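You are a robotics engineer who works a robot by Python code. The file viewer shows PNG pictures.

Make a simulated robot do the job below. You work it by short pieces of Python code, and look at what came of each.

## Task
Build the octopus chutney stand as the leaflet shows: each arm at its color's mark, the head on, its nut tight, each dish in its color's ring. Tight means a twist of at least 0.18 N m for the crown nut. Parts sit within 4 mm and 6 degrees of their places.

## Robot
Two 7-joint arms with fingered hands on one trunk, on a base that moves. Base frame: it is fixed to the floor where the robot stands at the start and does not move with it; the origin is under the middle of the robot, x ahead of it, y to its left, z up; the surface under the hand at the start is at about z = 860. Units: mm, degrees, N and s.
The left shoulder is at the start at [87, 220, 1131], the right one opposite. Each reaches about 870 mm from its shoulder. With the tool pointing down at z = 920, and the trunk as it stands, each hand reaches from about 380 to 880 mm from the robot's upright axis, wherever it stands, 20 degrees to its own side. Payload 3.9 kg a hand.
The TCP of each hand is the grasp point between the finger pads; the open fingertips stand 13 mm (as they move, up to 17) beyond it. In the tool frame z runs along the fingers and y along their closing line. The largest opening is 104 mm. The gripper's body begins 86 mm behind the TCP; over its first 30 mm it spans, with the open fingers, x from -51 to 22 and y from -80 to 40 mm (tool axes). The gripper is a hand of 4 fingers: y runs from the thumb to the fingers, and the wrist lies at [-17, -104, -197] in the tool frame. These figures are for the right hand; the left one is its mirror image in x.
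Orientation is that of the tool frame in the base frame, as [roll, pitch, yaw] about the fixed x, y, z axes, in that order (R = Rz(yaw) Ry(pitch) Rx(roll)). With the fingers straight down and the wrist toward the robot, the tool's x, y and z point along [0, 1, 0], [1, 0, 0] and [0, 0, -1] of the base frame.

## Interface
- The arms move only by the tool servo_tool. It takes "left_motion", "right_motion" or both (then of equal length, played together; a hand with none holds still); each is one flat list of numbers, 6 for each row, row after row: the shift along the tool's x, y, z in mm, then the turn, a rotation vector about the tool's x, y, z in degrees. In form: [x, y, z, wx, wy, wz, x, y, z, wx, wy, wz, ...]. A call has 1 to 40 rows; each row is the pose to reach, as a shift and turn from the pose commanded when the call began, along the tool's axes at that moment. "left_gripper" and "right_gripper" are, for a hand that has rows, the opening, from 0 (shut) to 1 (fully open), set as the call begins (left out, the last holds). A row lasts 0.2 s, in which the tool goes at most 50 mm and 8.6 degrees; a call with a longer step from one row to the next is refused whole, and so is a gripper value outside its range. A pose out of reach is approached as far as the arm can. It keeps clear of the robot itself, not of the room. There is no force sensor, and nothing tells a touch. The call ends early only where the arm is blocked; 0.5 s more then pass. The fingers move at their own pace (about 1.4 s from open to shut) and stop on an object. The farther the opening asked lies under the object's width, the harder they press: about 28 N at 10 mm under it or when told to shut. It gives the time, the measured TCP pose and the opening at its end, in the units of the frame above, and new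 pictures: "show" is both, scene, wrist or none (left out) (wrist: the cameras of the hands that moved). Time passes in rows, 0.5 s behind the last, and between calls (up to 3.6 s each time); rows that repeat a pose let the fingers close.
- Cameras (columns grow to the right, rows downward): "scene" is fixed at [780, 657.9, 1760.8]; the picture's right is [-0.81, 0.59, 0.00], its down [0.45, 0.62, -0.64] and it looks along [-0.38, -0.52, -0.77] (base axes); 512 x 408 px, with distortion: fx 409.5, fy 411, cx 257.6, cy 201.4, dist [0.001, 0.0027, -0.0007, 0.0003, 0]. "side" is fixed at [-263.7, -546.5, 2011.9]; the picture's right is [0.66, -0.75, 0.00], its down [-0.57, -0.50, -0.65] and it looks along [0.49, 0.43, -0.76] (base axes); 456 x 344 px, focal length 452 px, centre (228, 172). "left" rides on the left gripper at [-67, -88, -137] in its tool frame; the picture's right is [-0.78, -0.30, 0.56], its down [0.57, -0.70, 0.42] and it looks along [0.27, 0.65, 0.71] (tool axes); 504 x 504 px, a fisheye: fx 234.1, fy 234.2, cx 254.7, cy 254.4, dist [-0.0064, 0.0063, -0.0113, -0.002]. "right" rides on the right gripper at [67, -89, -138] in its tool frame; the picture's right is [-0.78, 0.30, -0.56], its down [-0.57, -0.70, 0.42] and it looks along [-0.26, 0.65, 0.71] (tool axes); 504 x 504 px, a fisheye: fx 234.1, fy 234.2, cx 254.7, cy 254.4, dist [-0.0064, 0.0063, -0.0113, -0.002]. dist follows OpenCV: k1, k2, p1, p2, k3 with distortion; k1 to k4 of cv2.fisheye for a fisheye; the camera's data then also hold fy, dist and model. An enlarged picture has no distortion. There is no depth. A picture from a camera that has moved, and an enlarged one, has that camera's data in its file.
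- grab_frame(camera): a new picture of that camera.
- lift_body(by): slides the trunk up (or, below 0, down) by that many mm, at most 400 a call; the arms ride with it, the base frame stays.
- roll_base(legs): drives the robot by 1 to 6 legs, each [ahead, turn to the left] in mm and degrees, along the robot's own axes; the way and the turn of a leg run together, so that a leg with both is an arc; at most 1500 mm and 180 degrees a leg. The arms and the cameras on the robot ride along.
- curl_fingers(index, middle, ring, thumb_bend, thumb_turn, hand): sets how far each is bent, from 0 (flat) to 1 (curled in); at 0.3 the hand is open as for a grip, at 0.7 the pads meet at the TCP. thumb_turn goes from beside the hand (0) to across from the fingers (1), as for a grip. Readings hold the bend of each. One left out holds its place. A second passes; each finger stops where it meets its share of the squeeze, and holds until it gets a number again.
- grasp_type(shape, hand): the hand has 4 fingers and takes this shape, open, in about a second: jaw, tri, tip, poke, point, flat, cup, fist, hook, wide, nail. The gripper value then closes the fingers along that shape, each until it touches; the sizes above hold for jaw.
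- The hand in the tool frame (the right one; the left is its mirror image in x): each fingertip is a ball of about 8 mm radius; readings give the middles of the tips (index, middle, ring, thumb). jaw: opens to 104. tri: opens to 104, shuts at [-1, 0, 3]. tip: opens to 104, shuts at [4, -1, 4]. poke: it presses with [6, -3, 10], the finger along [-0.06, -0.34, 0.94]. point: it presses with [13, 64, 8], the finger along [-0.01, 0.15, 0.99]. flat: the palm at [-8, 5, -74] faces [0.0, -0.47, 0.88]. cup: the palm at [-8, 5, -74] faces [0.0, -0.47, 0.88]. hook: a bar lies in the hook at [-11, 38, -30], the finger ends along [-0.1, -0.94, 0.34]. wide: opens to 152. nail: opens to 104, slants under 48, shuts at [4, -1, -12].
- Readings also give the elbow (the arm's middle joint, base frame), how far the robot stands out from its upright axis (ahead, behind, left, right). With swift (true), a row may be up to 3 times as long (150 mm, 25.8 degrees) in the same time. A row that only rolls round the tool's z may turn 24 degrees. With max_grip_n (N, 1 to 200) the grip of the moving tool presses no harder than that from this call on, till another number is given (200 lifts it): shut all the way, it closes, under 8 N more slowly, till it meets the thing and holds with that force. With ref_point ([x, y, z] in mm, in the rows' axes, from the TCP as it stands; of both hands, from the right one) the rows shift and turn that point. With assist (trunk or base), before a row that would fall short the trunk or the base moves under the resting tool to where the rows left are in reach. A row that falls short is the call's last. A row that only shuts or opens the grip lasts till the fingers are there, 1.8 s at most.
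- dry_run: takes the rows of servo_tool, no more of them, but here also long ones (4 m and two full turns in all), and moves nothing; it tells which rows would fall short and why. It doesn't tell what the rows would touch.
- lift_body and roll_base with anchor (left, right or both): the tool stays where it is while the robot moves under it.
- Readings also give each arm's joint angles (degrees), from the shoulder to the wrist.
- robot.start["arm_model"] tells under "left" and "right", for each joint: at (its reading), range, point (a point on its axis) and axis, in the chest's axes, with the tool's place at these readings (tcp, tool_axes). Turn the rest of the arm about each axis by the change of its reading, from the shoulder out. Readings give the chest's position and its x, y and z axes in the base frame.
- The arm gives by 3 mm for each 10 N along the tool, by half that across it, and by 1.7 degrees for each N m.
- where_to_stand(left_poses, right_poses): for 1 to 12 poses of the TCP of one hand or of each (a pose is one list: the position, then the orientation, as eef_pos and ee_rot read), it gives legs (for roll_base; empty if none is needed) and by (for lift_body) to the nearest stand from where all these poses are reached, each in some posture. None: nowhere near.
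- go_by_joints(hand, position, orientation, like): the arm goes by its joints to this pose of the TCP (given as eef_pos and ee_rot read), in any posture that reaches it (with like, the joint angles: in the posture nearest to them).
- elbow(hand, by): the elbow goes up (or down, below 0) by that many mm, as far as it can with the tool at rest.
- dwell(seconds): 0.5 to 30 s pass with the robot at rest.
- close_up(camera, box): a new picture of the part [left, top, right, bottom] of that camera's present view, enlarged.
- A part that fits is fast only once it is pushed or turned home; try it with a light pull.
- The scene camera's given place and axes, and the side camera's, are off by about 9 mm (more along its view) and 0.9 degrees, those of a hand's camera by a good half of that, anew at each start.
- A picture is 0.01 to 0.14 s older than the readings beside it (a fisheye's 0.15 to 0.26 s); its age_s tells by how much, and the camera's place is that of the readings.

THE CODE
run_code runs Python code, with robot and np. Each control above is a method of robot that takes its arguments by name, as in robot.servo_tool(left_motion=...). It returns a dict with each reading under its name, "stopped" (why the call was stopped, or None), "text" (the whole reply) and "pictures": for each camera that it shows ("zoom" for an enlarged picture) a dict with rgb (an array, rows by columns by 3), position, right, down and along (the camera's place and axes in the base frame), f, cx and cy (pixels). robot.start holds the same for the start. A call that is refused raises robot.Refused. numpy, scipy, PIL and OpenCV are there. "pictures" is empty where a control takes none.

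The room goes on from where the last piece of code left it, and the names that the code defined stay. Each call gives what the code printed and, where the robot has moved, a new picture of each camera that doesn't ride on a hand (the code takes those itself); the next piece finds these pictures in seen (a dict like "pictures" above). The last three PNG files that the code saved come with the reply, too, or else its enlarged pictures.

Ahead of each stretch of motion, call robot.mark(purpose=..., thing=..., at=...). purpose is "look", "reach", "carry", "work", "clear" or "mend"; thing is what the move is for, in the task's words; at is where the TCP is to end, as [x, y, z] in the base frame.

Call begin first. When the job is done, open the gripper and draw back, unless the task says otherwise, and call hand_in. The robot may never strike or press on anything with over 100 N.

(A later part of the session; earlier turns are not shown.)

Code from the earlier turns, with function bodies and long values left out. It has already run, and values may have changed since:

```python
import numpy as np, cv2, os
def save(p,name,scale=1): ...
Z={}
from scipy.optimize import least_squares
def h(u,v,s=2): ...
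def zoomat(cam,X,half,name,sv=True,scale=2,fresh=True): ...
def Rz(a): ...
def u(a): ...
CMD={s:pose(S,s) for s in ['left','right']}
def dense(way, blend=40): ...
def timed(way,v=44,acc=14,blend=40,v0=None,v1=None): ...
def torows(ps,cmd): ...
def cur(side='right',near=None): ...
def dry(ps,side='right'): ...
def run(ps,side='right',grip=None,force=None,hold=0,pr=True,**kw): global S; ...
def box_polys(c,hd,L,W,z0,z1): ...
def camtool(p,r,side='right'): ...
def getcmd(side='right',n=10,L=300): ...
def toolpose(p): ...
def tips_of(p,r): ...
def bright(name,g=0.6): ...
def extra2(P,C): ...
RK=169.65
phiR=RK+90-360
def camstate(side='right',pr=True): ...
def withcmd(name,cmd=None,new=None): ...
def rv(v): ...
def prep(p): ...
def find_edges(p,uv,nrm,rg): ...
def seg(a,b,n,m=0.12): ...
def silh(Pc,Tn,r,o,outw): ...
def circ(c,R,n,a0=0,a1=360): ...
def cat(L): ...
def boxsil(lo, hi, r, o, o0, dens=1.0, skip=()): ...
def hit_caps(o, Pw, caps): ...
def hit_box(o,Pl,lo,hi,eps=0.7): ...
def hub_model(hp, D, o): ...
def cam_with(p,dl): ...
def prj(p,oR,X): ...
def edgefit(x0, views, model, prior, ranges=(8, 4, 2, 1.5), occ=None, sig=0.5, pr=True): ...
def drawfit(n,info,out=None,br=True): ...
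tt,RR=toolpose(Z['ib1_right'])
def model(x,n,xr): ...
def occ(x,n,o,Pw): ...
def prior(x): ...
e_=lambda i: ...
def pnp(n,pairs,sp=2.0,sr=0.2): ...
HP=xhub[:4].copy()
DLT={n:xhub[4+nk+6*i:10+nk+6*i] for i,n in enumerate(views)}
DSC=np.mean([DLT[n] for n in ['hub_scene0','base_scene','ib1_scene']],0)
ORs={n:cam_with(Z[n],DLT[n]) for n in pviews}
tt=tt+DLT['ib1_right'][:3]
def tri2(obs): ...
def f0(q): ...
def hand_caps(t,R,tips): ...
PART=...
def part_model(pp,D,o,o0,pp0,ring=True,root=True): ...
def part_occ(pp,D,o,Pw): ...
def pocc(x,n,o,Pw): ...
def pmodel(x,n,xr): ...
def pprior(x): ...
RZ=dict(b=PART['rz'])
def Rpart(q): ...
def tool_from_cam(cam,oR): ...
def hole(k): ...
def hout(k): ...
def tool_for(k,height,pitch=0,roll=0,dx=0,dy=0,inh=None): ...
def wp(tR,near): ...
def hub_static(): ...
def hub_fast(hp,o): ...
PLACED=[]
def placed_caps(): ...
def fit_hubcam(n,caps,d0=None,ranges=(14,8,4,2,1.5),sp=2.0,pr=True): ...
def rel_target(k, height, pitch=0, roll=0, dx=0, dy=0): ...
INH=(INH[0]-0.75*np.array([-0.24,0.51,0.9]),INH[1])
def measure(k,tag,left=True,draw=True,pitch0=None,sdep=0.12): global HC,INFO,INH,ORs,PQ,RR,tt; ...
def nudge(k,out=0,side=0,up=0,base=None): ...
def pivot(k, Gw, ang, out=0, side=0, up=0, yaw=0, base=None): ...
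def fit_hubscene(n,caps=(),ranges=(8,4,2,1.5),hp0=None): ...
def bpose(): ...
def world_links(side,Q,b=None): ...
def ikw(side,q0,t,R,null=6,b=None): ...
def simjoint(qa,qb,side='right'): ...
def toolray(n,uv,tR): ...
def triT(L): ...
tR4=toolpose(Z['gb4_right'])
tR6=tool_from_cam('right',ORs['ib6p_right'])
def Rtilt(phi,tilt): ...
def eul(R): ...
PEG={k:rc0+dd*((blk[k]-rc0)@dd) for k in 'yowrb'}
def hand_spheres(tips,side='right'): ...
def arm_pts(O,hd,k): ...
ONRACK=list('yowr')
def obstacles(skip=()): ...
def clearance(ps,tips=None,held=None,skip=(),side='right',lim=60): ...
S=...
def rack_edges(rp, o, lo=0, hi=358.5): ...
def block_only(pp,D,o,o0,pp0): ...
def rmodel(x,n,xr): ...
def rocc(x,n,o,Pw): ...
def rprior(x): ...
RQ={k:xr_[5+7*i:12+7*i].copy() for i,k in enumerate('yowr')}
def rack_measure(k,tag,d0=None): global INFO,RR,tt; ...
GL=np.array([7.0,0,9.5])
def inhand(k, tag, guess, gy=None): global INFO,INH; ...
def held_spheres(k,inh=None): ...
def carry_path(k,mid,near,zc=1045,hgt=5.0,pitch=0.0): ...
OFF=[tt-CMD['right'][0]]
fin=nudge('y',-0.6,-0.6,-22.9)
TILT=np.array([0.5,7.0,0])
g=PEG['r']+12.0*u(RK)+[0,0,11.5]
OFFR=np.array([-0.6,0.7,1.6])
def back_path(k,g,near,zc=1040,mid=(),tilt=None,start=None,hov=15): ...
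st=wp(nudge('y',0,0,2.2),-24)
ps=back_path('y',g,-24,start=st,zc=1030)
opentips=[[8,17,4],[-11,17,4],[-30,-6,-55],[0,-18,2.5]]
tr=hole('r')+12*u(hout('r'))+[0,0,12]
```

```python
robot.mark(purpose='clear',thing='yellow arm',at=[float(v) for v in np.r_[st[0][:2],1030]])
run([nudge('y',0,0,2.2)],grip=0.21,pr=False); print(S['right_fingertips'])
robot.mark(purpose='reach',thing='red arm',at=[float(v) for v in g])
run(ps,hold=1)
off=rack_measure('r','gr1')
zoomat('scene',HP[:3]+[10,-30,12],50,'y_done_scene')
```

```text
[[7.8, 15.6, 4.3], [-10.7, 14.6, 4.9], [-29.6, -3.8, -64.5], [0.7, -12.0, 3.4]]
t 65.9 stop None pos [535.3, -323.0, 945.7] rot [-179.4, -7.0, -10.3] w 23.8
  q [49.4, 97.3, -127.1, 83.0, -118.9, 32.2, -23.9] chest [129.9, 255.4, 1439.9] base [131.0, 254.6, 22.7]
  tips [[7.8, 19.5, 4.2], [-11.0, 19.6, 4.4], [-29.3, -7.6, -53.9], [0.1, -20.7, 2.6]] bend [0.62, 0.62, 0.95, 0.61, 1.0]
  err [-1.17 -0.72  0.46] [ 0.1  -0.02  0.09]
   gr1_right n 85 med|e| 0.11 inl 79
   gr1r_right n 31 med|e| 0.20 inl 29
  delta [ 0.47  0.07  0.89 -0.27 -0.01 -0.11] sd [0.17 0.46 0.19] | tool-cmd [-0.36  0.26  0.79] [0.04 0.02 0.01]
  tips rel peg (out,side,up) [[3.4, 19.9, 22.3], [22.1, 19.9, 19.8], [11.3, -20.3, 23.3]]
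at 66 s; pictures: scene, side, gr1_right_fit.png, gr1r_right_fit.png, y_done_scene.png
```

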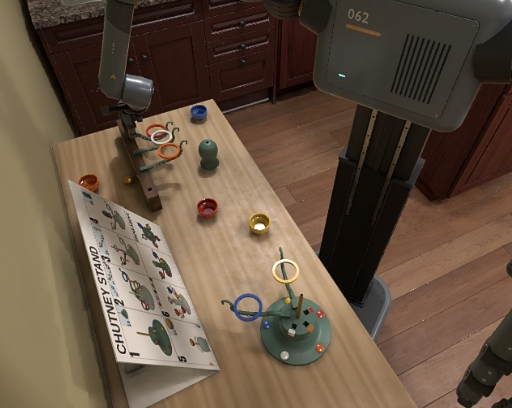

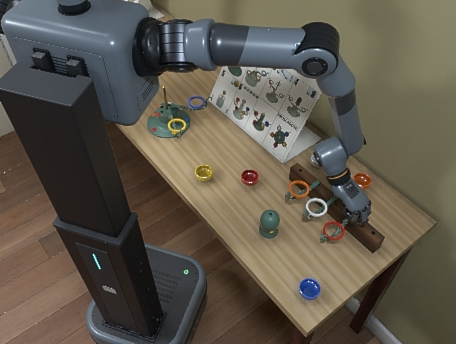

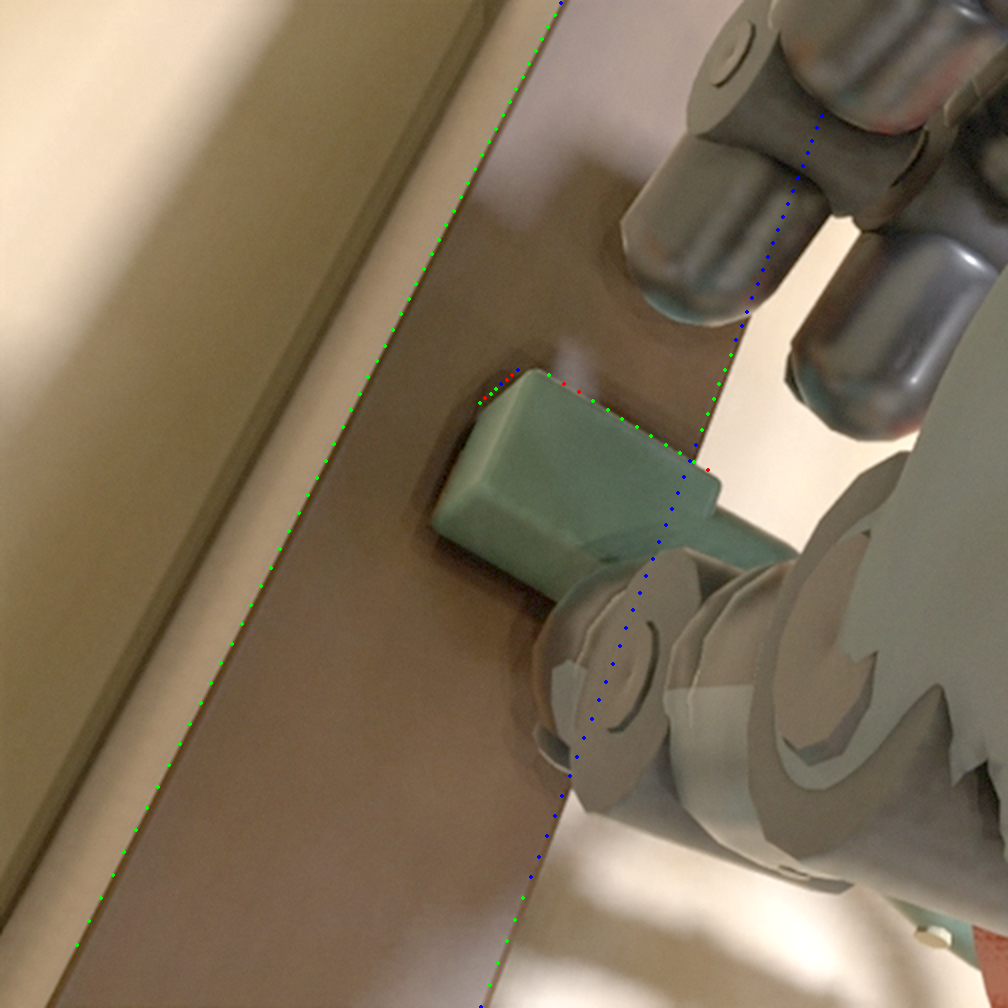

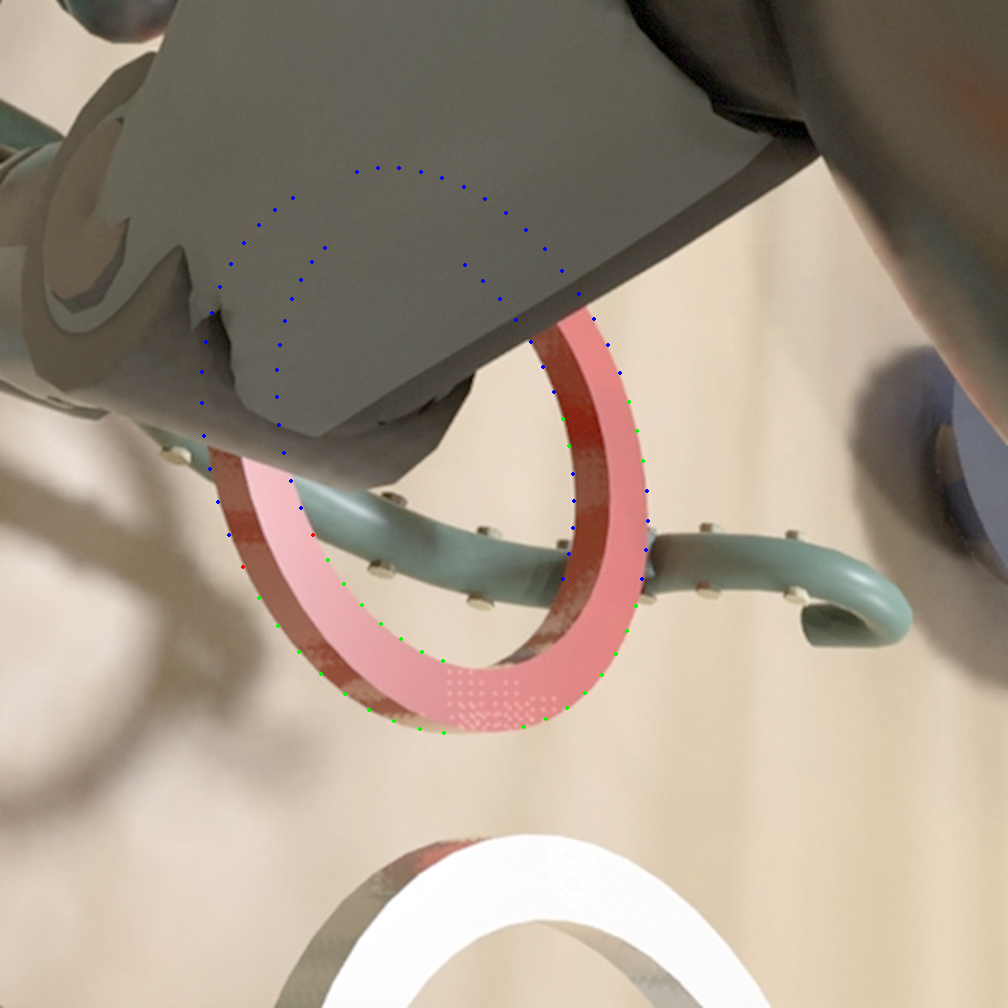

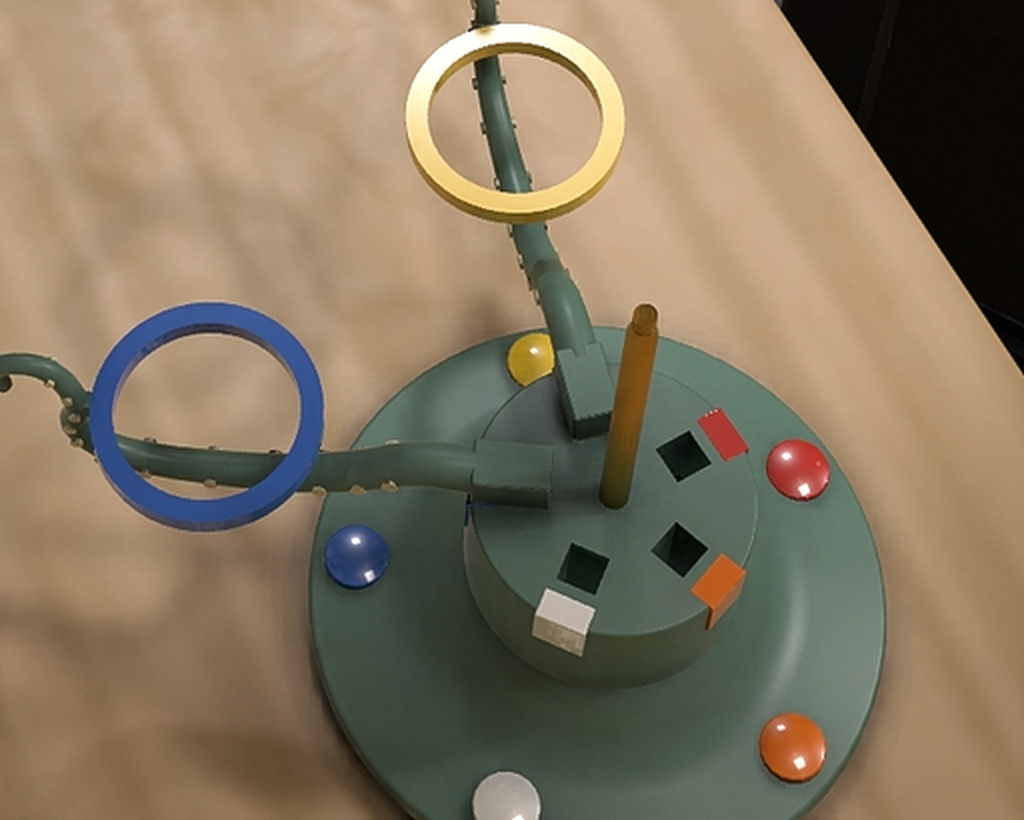

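```python
def grasp_and_lift(k,off,down,dout=0.0,tag='g',force=22,tilt=None,gout=12.0):
    tilt=TILT if tilt is None else tilt
    g=PEG[k]+gout*u(RK); c0=cur(near=phiR)
    gc=np.r_[(g-off+dout*u(RK))[:2],c0[0][2]-down]
    robot.mark(purpose='reach',thing=NAME[k]+' arm',at=[float(v) for v in gc+off])
    run(timed([c0,(gc+[0,0,7],phiR,tilt),(gc,phiR,tilt)],v=8,acc=5,blend=3),pr=False)
    run([CMD['right']],grip=0,force=force)
    zoomat('right',gc,36,tag+'2_right',sv=False); save(Z[bright(tag+'2_right')],tag+'2_right.png',2)
    tp=np.array(S['right_fingertips'])
    if tp[0,1]-tp[3,1]<20.5: print('grip too narrow'); return
    ONRACK.remove(k)
    Rg=Rtilt(phiR,tilt); guess=(np.array([gout-1.5+dout,2.3,13.0]),Rg.T@Rpart(np.r_[RQ[k][:4],4.5,-1]))
    robot.mark(purpose='carry',thing=NAME[k]+' arm',at=[float(v) for v in hole(k)+12*u(hout(k))+[0,0,12]])
    run(timed([cur(near=phiR),(gc+[0,0,45],phiR,tilt)],v=12,acc=4,v1=4))
    inhand(k,tag+'3',guess,gy=2.4)
NAME=dict(b='blue',y='yellow',r='red',o='orange',w='white')
grasp_and_lift('r',off,13.3,dout=0.4,tag='gr')
```

```text
t 68.7 stop None pos [535.7, -321.9, 932.9] rot [-179.4, -7.0, -10.3] w 8.9
  q [47.5, 94.2, -126.8, 80.6, -118.6, 31.2, -22.1] chest [130.5, 255.9, 1440.5] base [131.0, 254.7, 22.7]
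  tips [[8.2, 12.9, 2.8], [-10.8, 12.2, 3.0], [-30.4, -7.2, -59.3], [0.0, -10.4, 2.0]] bend [0.67, 0.68, 0.99, 0.67, 1.0]
  err [-0.14 -0.13  0.96] [ 0.1  -0.02  0.09]
t 70.3 stop None pos [536.0, -321.3, 976.2] rot [-179.4, -7.0, -10.3] w 8.9
  q [52.1, 104.6, -125.3, 88.3, -119.4, 35.4, -28.5] chest [130.0, 256.2, 1441.4] base [131.0, 254.6, 22.6]
  tips [[8.2, 13.5, 3.7], [-11.3, 12.7, 3.8], [-30.6, -5.4, -63.1], [0.0, -10.4, 2.0]] bend [0.67, 0.67, 1.0, 0.67, 1.0]
  err [ 0.16  0.47 -0.74] [ 0.1  -0.02  0.09]
  inliers 86 O in hand [ 9.99  1.68 12.11] grip pt [3.35 1.99 2.35] yaw 359.4722515887644 pitch 4.818119009512841 roll -2.9375762692774097
at 70 s; pictures: scene, side, gr2_right.png, gr3p_right_fit.png, gr3r_right_fit.png
```

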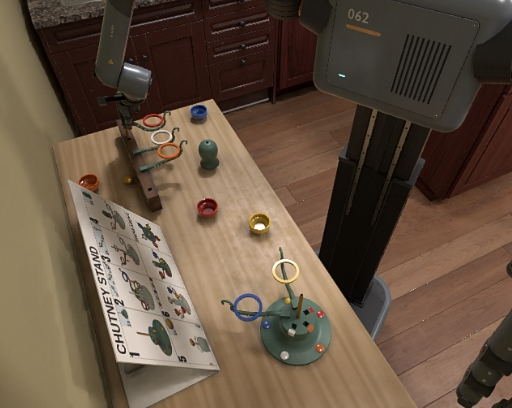

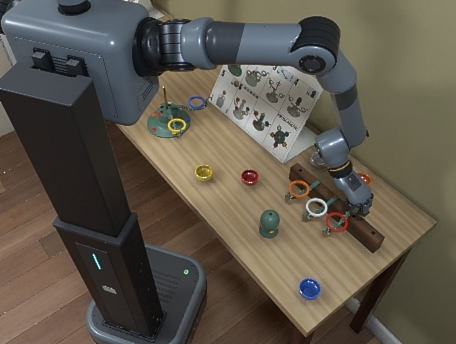

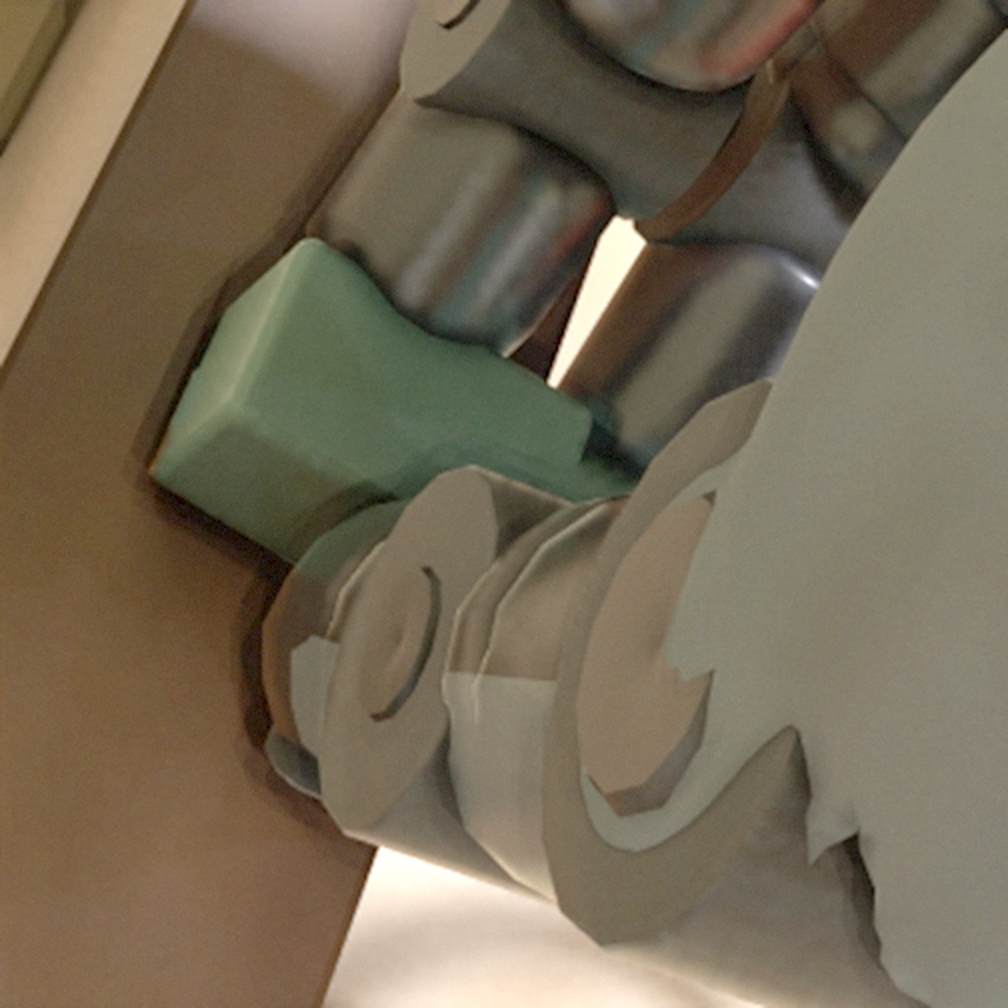

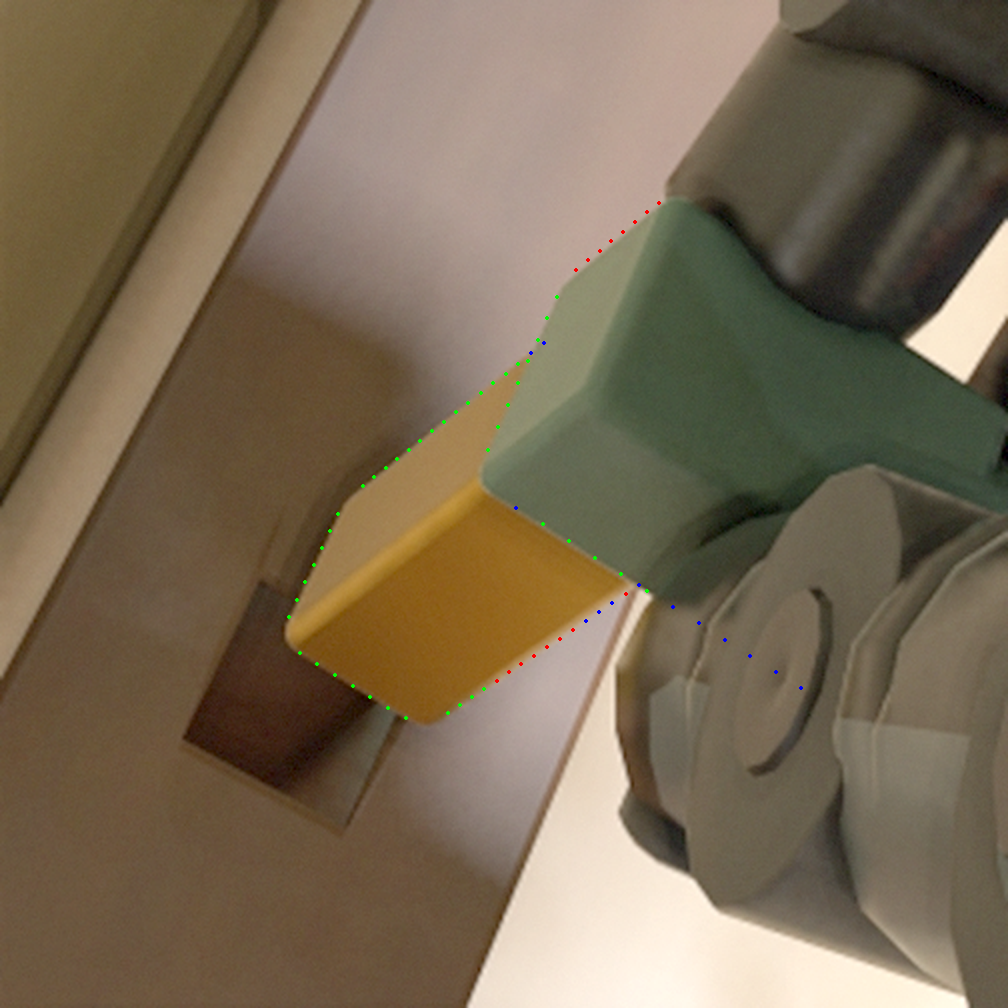

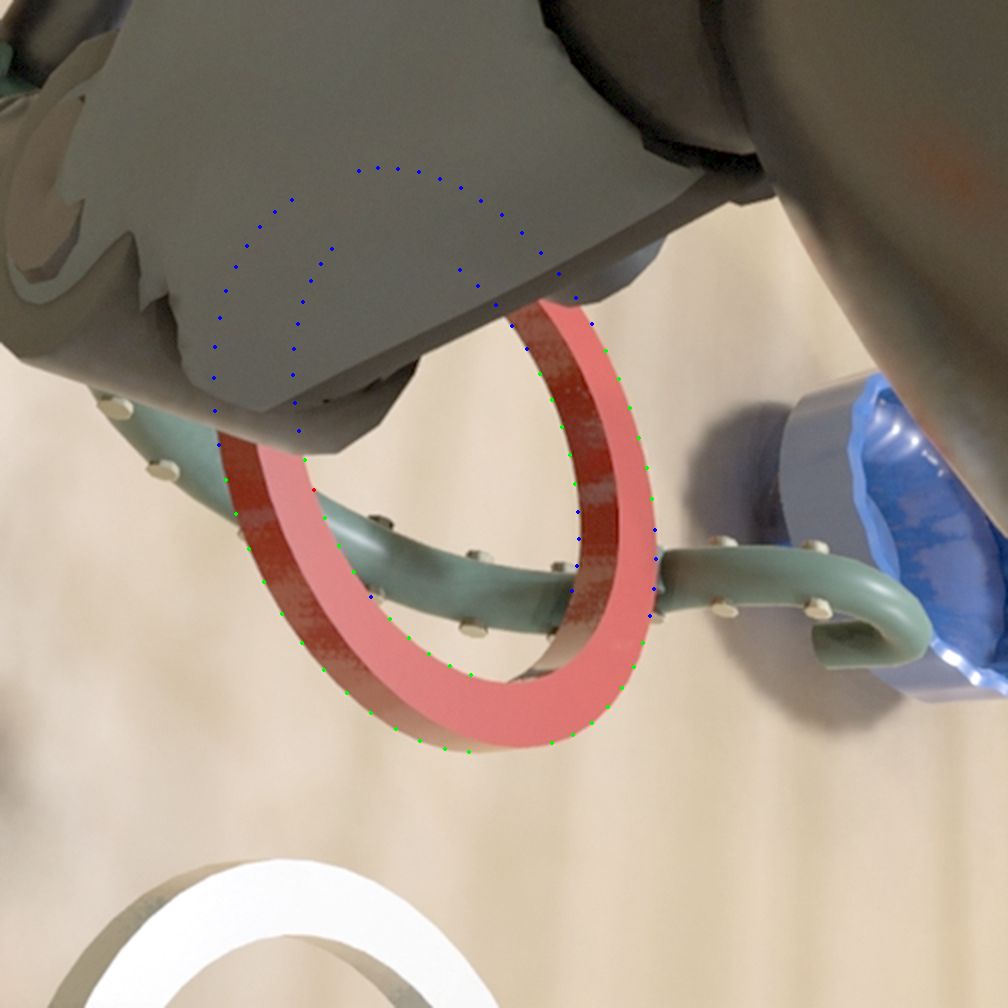

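```python
def fit_seated(k,names):
    # height and lean of a seated arm from its ring and block in the fixed cameras
    OR={n:cam_with(Z[n],DSC if 'scene' in n else DLT['hub_side0']) for n in names}
    q0=np.r_[hole(k)+[0,0,0.6],hout(k),2.0,0]
    def model(x,n,xr):
        oR=OR[n]; return (oR,)+cat([block_only(x,PART,oR[0],oR[0],xr),part_model(x,dict(PART,rz=RZ[k]),oR[0],oR[0],xr,root=False)])
    def occ(x,n,o,Pw): return part_occ(x,PART,o,Pw)|hit_caps(o,Pw,[(HP[:3],HP[:3]+[0,0,102],4.5)])
    x,sd,info=edgefit(q0,names,model,lambda x:np.r_[(x[:2]-q0[:2])/0.4,(x[2]-q0[2])/3,(x[3:]-q0[3:])/3],(8,4,2,1.5),occ,pr=False)
    print(k,'O rel hole',Rz(-hout(k))@(x[:3]-hole(k)),'yaw err %.2f pitch %.2f roll %.2f'%(x[3]-hout(k),x[4],x[5]),'sd z %.2f'%sd[2],[(np.abs(v[3][v[2]])<.7).sum() for v in info.values()])
    return x,info
zoomat('scene',HP[:3]+[0,0,5],26,'hubr_scene',sv=False)
hp,_=fit_hubscene('hubr_scene'); print(hp-HP)
zoomat('side',HP[:3]+[10,-40,12],28,'yd_side',sv=False)
for k in 'by': fit_seated(k,['y_done_scene','yd_side'])
OFF=[np.array([-2.0,-0.8,2.0])]
ps=carry_path('r',[(470,300,-98)],hout('r')-270,zc=1062,pitch=-1.5)
clearance(ps,held=held_spheres('r')); r=dry(ps)
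```

```text
hubr_scene n 134 med|e| 0.08 inl 130
[0.02 0.08 0.   0.04]
b O rel hole [0.83 0.19 0.43] yaw err -0.08 pitch 1.82 roll -0.19 sd z 0.10 [np.int64(98), np.int64(99)]
y O rel hole [0.66 0.13 0.82] yaw err 0.21 pitch 2.15 roll -1.54 sd z 0.11 [np.int64(87), np.int64(105)]
{'post': (6.3, 25, array([12.,  2.,  6.])), 'stand b': (24.9, 25, array([ 9.,  1., 33.])), 'stand y': (10.9, 25, array([ 9.,  1., 33.])), 'rack o': (22.5, 6, array([-77.,  -0.,  32.])), 'rack w': (17.7, 0, array([-74., -27.,   5.]))}
26 every row is in reach
right fingertips at the last pose, as now bent (base frame): [[476.0, 413.0, 969.0], [457.0, 416.0, 969.0], [440.0, 438.0, 1036.0], [471.0, 438.0, 970.0]]
at 70 s; pictures: scene, side, 312_zoom.png, 314_zoom.png
```

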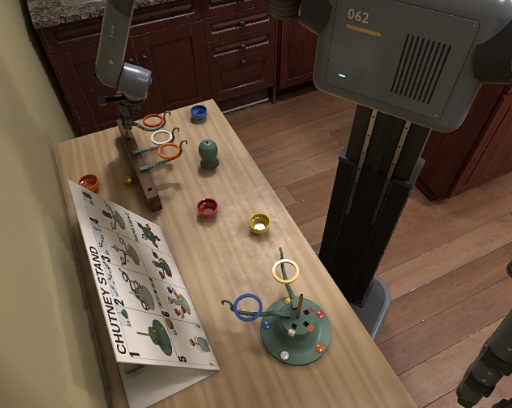

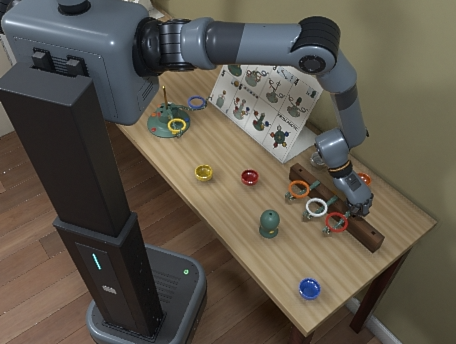

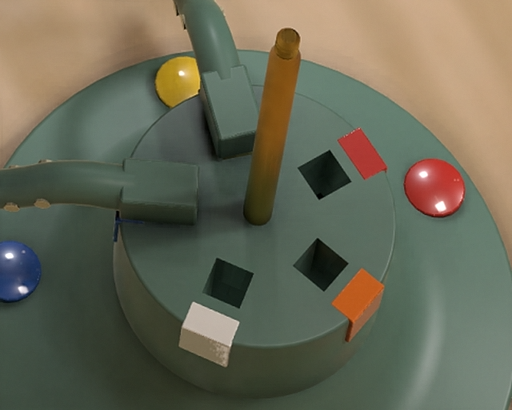

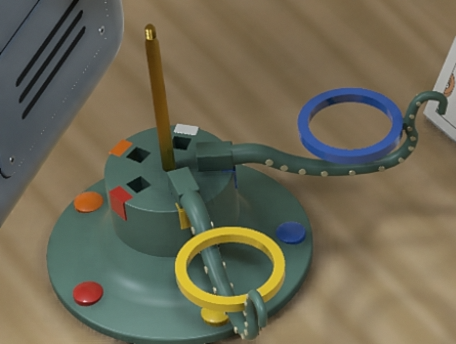

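```python
run(ps,hold=2)
inhand('r','ir1h',INH,gy=2.3)
measure('r','ir1',left=True,sdep=0.5)
```

```text
t 76.0 stop None pos [470.1, 426.6, 971.0] rot [177.9, -0.8, -5.6] w 9.7
  q [72.5, 3.1, -101.9, 55.8, -89.4, 97.0, 8.1] chest [130.2, 256.1, 1441.4] base [131.0, 254.7, 22.6]
  tips [[8.4, 13.1, 3.0], [-11.3, 8.9, 3.9], [-30.5, -4.1, -64.6], [0.0, -10.4, 2.0]] bend [0.67, 0.7, 1.0, 0.67, 1.0]
  err [ 0.32 -0.62 -1.23] [ 0.14 -0.14  0.14]
  inliers 28 O in hand [11.9   2.33 10.76] grip pt [4.74 1.89 1.39] yaw 360.9444955310323 pitch 1.7451380385704944 roll 5.518083012823656
  hub inliers 109 of 115
  right cam delta [-1.7   0.06  2.04 -0.17  0.19  0.01] | tool-cmd [-1.36 -0.47  0.87] [-0.05 -0.03 -0.03]
   ir1p_left n 40 med|e| 0.14 inl 38
  left cam delta [-2.26  0.63  0.21  0.06 -0.08  0.06]
   ir1p_right n 37 med|e| 0.62 inl 21
   ir1r_right n 8 med|e| 0.29 inl 5
   ir1p_left n 13 med|e| 0.56 inl 8
  TIP rel hole (out,side,up) [-4.2   3.98  6.2 ]  yaw err 2.82 pitch 1.21 roll 10.94 rz 6.3 sd [0.08 0.14 0.23 0.07 0.22 0.3 ]
  O rel hole [-3.4  -1.   32.18] in hand [12.12  1.16 10.27] change [ 0.22 -1.17 -0.49] [ 5.2  -0.18  1.32]
  post top in tool [ 31.58   5.21 -60.21]
at 76 s; pictures: scene, side, ir1_right_fit.png, ir1p_right_fit.png, ir1p_left_fit.png
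```

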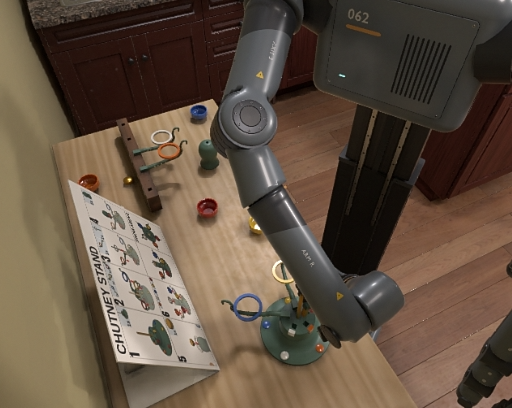

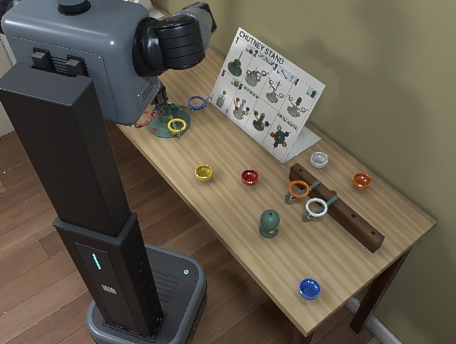

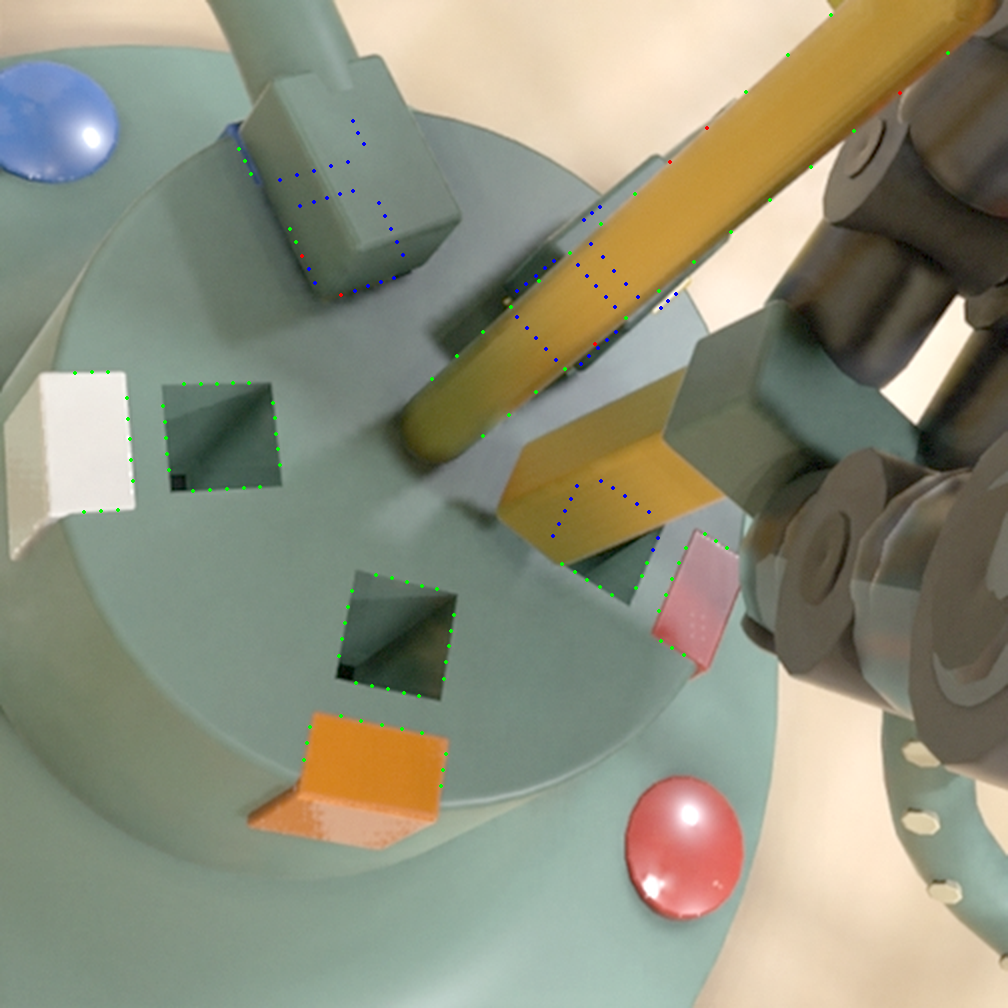

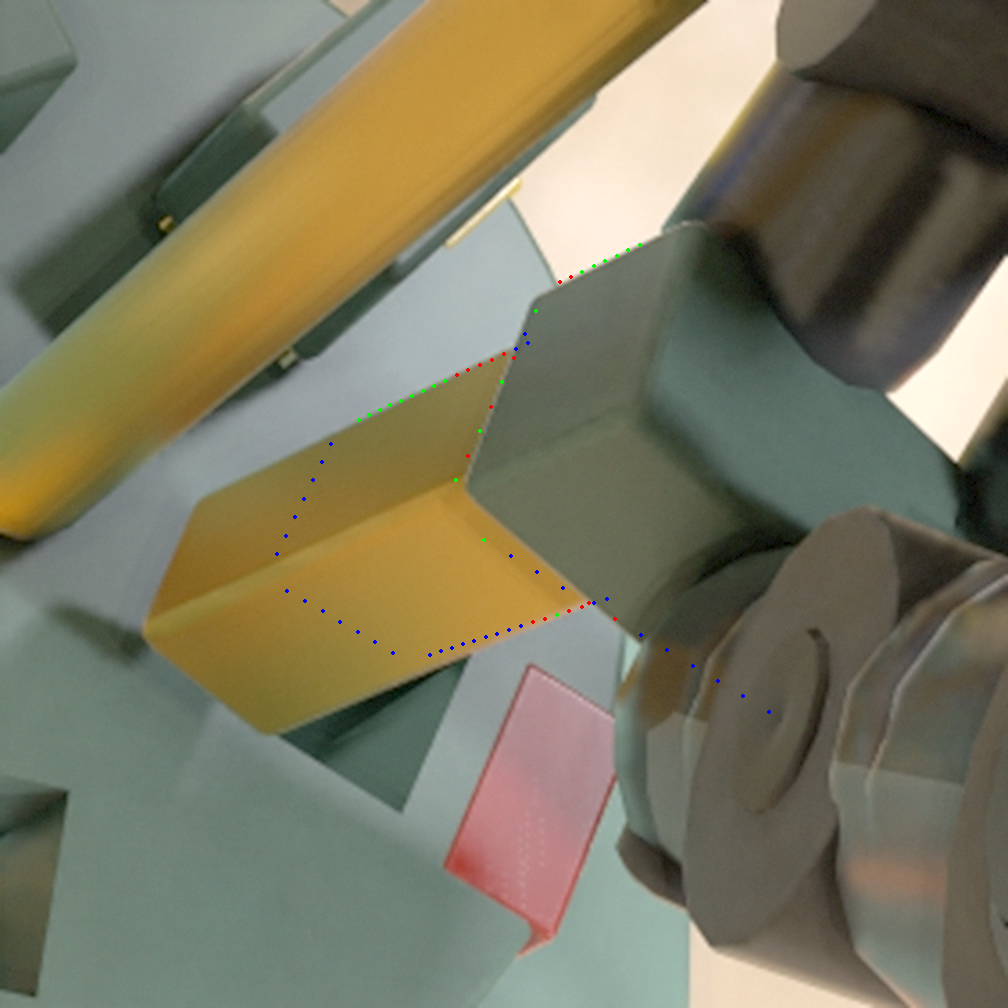

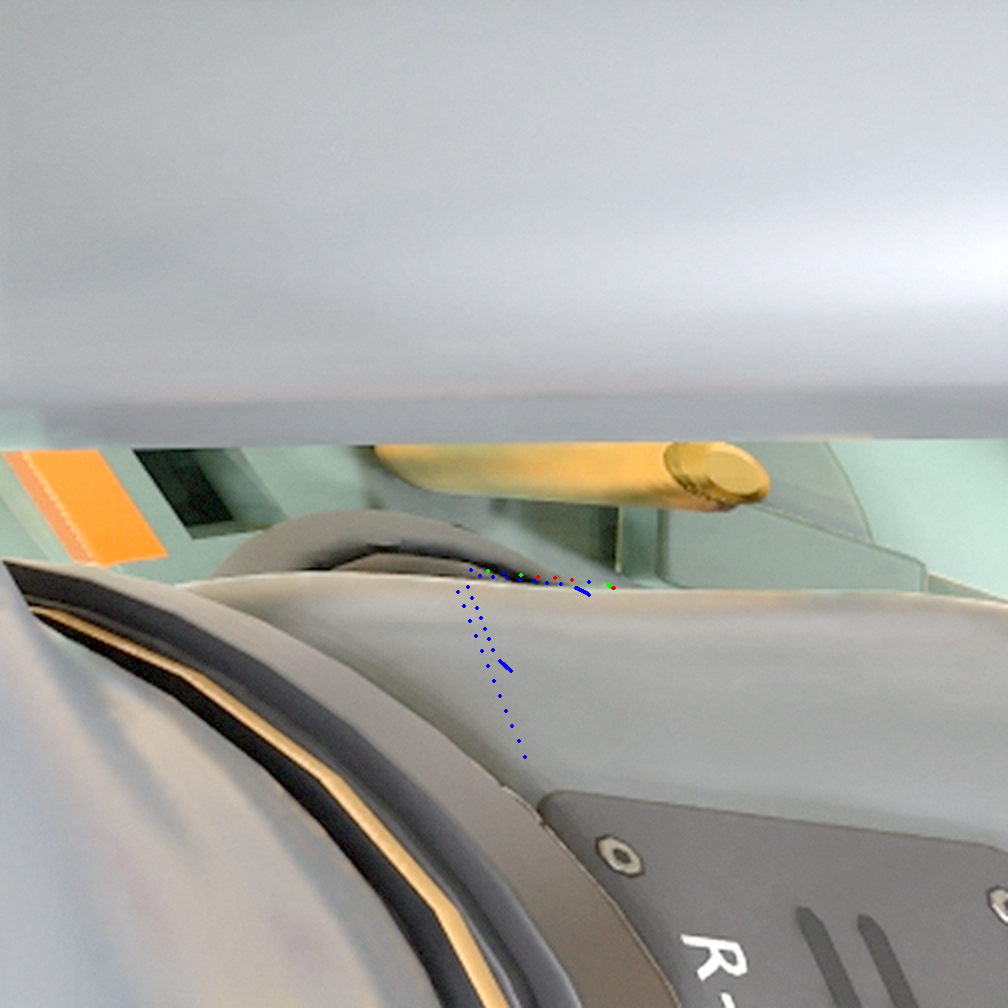

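```python
def guess_from_pts(n,oR,pairs,q0,gy,t_,R_):
    def f(q):
        r=[prj(Z[n],oR,np.array([q[:3]+Rpart(q)@np.array(X)]))[0]-h(*uv) for X,uv in pairs]
        return np.r_[np.concatenate(r)/1.5,((R_.T@(q[:3]+Rpart(q)@GL-t_))[1]-gy)/0.3]
    s=least_squares(f,q0); print('  pts fit',s.x,np.abs(s.fun).max()); return s.x
a=4.6
pairs=[([-a,-a,-26.2],(143,635)),([-a,a,-26.2],(203,497)),([a,-a,-26.2],(268,735)),([-5.9,-6.3,.3],(468,487)),([-5.9,6.3,.3],(536,298)),([-5.9,-6.3,11.6],(650,408))]
q=guess_from_pts('ir1p_right',ORs['ir1p_right'],pairs,np.r_[PQ[:4],15,0],2.0,tt,RR)
INH=(RR.T@(q[:3]-tt),RR.T@Rpart(q))
inhand('r','ir1h',INH,gy=2.0)
zoomat('side',hole('r')+50*u(hout('r'))+[0,0,20],24,'ir1_side')
```

```text
pts fit [480.84 424.23 963.04 174.58  13.11  -6.8 ] 2.142805796190544
  inliers 82 O in hand [12.46  0.97 10.96] grip pt [3.63 2.23 3.23] yaw 359.9100872014666 pitch 12.950178005368395 roll -6.582887431685237
at 76 s; pictures: ir1hp_right_fit.png, ir1hr_right_fit.png, ir1_side.png
```

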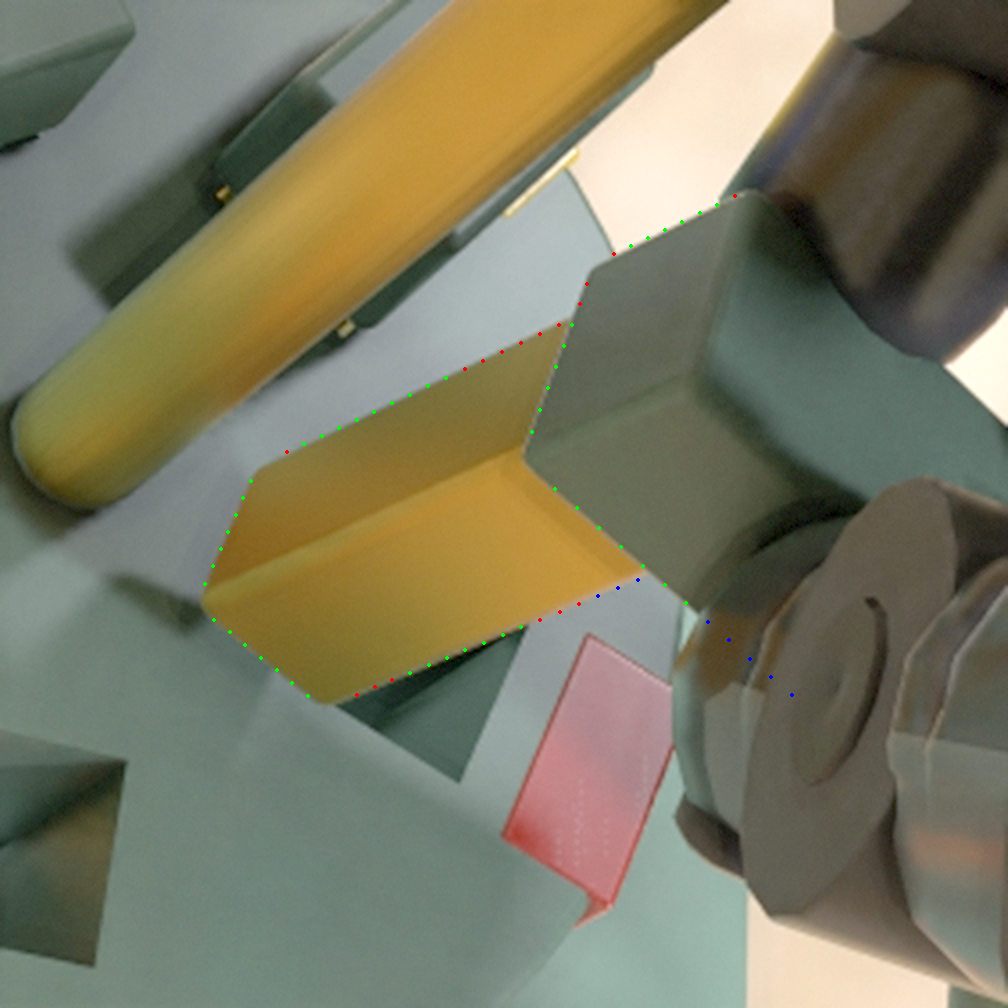

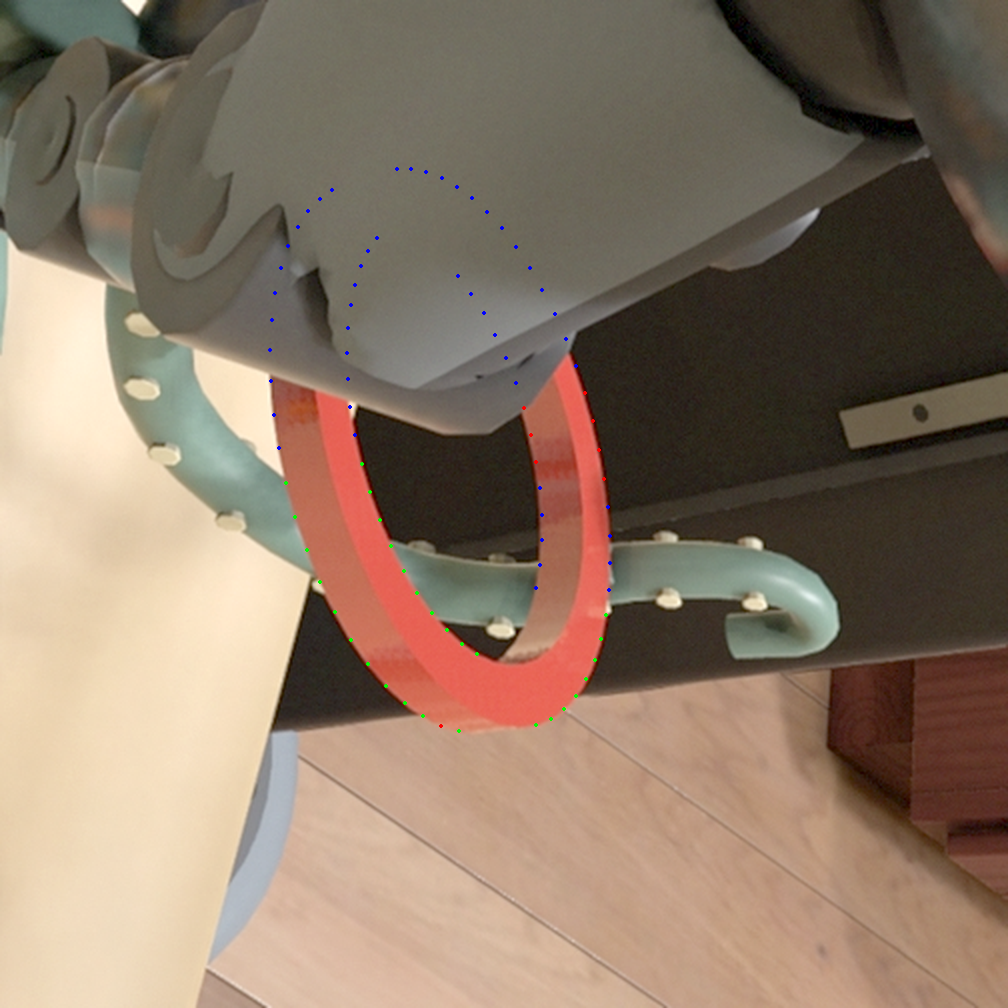

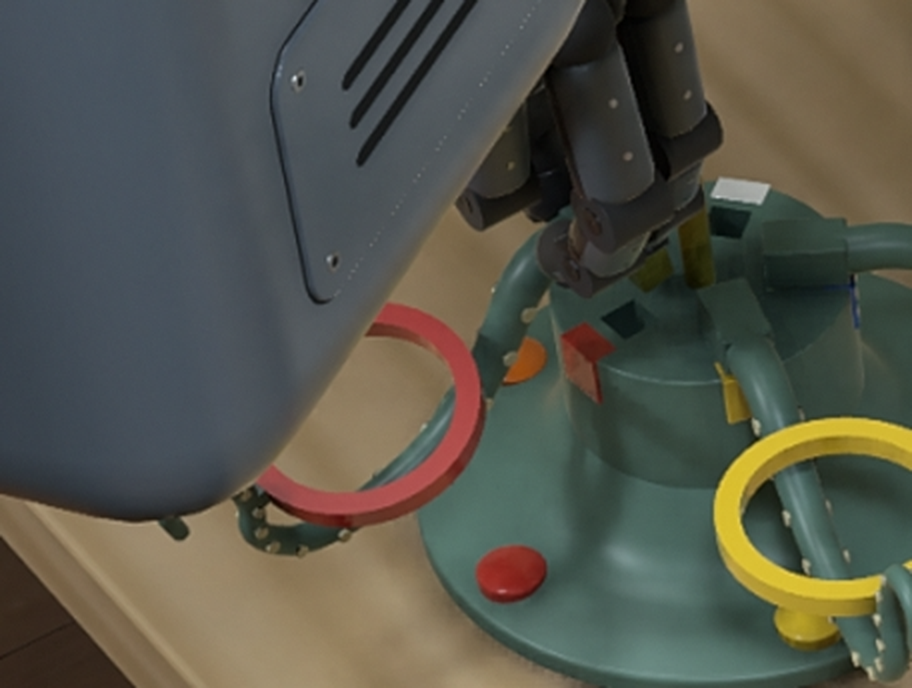

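```python
print('middle MCP',triT([toolray('gb4_side',(727,177),tR4),toolray('ib6_scene',(470,357),tR6)]))
print('index MCP',triT([toolray('gb4_side',(787,105),tR4),toolray('ib6_scene',(590,348),tR6)]))
print('ring MCP',triT([toolray('gb4_side',(638,213),tR4),toolray('ib6_scene',(358,310),tR6)]))
measure('r','ir1',left=False,sdep=0.15,draw=False)
OFF=[tt-CMD['right'][0]]
for hh,pp,ro in [(3,5,-2.5),(-4,5,-2.5),(-8,5,-2.5),(-4,7,-3.5)]:
    t_,R_=tool_for('r',hh,pitch=pp,roll=ro); print(hh,wp((t_,R_),-96)[2],'post top in tool',R_.T@(HP[:3]+[0,0,103]-t_))
```

```text
middle MCP (array([-10.16,  36.76, -81.37]), [1.9, 1.9])
index MCP (array([ 13.1 ,  33.59, -85.56]), [1.9, 1.9])
ring MCP (array([-33.45,  30.48, -81.7 ]), [1.3, 1.3])
  hub inliers 107 of 114
  right cam delta [-1.7   0.05  2.05 -0.16  0.19  0.01] | tool-cmd [-1.36 -0.48  0.87] [-0.05 -0.04 -0.03]
   ir1p_right n 66 med|e| 0.40 inl 50
   ir1r_right n 37 med|e| 0.46 inl 29
  TIP rel hole (out,side,up) [-9.55 -4.14  5.8 ]  yaw err 0.53 pitch 12.79 roll -6.46 rz 6.1 sd [0.06 0.1  0.17 0.06 0.05 0.08]
  O rel hole [-3.72 -1.13 31.44] in hand [12.44  1.   11.  ] change [-0.02  0.03  0.04] [-0.05  0.01 -0.02]
  post top in tool [ 31.59   5.2  -60.21]
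3 [-6.2  -7.12  0.39] post top in tool [ 27.47   8.1  -64.77]
-4 [-6.2  -7.12  0.39] post top in tool [ 26.6    8.86 -71.68]
-8 [-6.2  -7.12  0.39] post top in tool [ 26.11   9.29 -75.62]
-4 [-5.22 -5.1   0.23] post top in tool [ 30.4    6.96 -71.5 ]
at 76 s; pictures: 334_zoom.png, 335_zoom.png, 336_zoom.png
```

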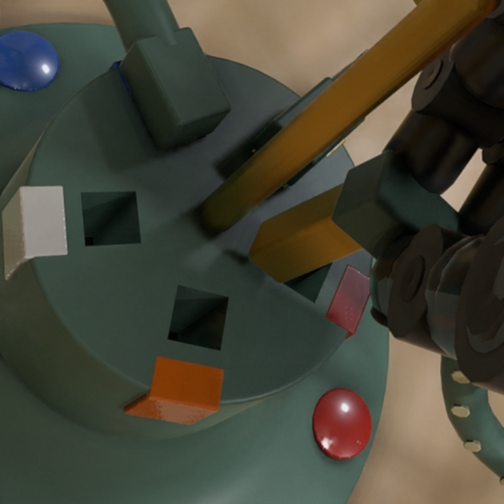

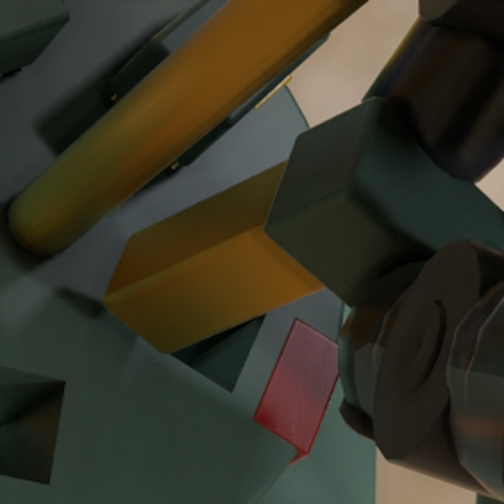

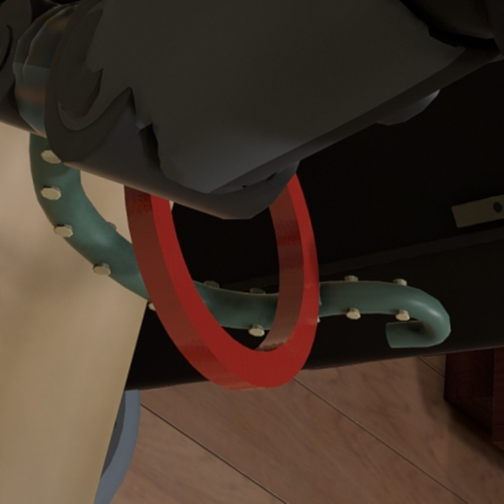

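```python
tg=rel_target('r',3.2,pitch=3.5,roll=-1.5,dx=0.3)
run(timed([cur(near=-96),wp(tg,-96)],v=16,acc=6,v1=1),hold=1)
inhand('r','ir2h',INH,gy=2.2)
measure('r','ir2',left=False,sdep=0.15,draw=False); drawfit('ir2p_right',INFO)
def show_fixed(cam,k,tag,half=12):
    zoomat(cam,hole(k)+[0,0,8],half,tag+'_'+cam,sv=False); n=tag+'_'+cam
    oR=cam_with(Z[n],DSC if cam=='scene' else DLT['hub_side0'])
    Pw=np.r_[part_model(PQ[:6],PART,oR[0],oR[0],PQ[:6],ring=False)[0],hub_fast(HP,oR[0])[0]]; uv=prj(Z[n],oR,Pw)
    drawfit(n,{n:(uv,uv,np.ones(len(uv),bool),np.zeros(len(uv)))})
show_fixed('side','r','ir2')
```

```text
t 77.5 stop None pos [466.1, 427.2, 973.4] rot [172.9, 8.6, -6.4] w 9.7
  q [70.3, 0.1, -100.5, 45.5, -85.0, 102.5, -3.3] chest [130.2, 256.5, 1441.4] base [131.0, 254.7, 22.7]
  tips [[8.4, 13.1, 3.0], [-11.3, 8.9, 3.9], [-30.5, -4.1, -64.6], [0.0, -10.4, 2.0]] bend [0.67, 0.7, 1.0, 0.67, 1.0]
  err [0.1  0.25 1.28] [ 0.11 -0.04  0.22]
  inliers 90 O in hand [12.59  1.13 11.21] grip pt [3.73 2.46 3.53] yaw 358.92983657672835 pitch 3.596511709597707 roll -2.3874937988130953
  hub inliers 100 of 111
  right cam delta [-0.92  0.67  0.78 -0.08 -0.19  0.01] | tool-cmd [-0.51  1.    1.71] [ 0.16 -0.15 -0.03]
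   ir2p_right n 70 med|e| 0.23 inl 55
   ir2r_right n 37 med|e| 0.21 inl 34
  TIP rel hole (out,side,up) [-0.58 -1.63  3.58]  yaw err -0.25 pitch 3.96 roll -2.33 rz 6.4 sd [0.07 0.09 0.13 0.05 0.05 0.06]
  O rel hole [ 1.25 -0.57 29.97] in hand [12.47  1.29 11.53] change [-0.12  0.15  0.32] [ 0.    0.16 -0.03]
  post top in tool [ 24.68  11.04 -63.5 ]
at 78 s; pictures: scene, side, ir2hr_right_fit.png, ir2p_right_fit.png, ir2_side_fit.png
```

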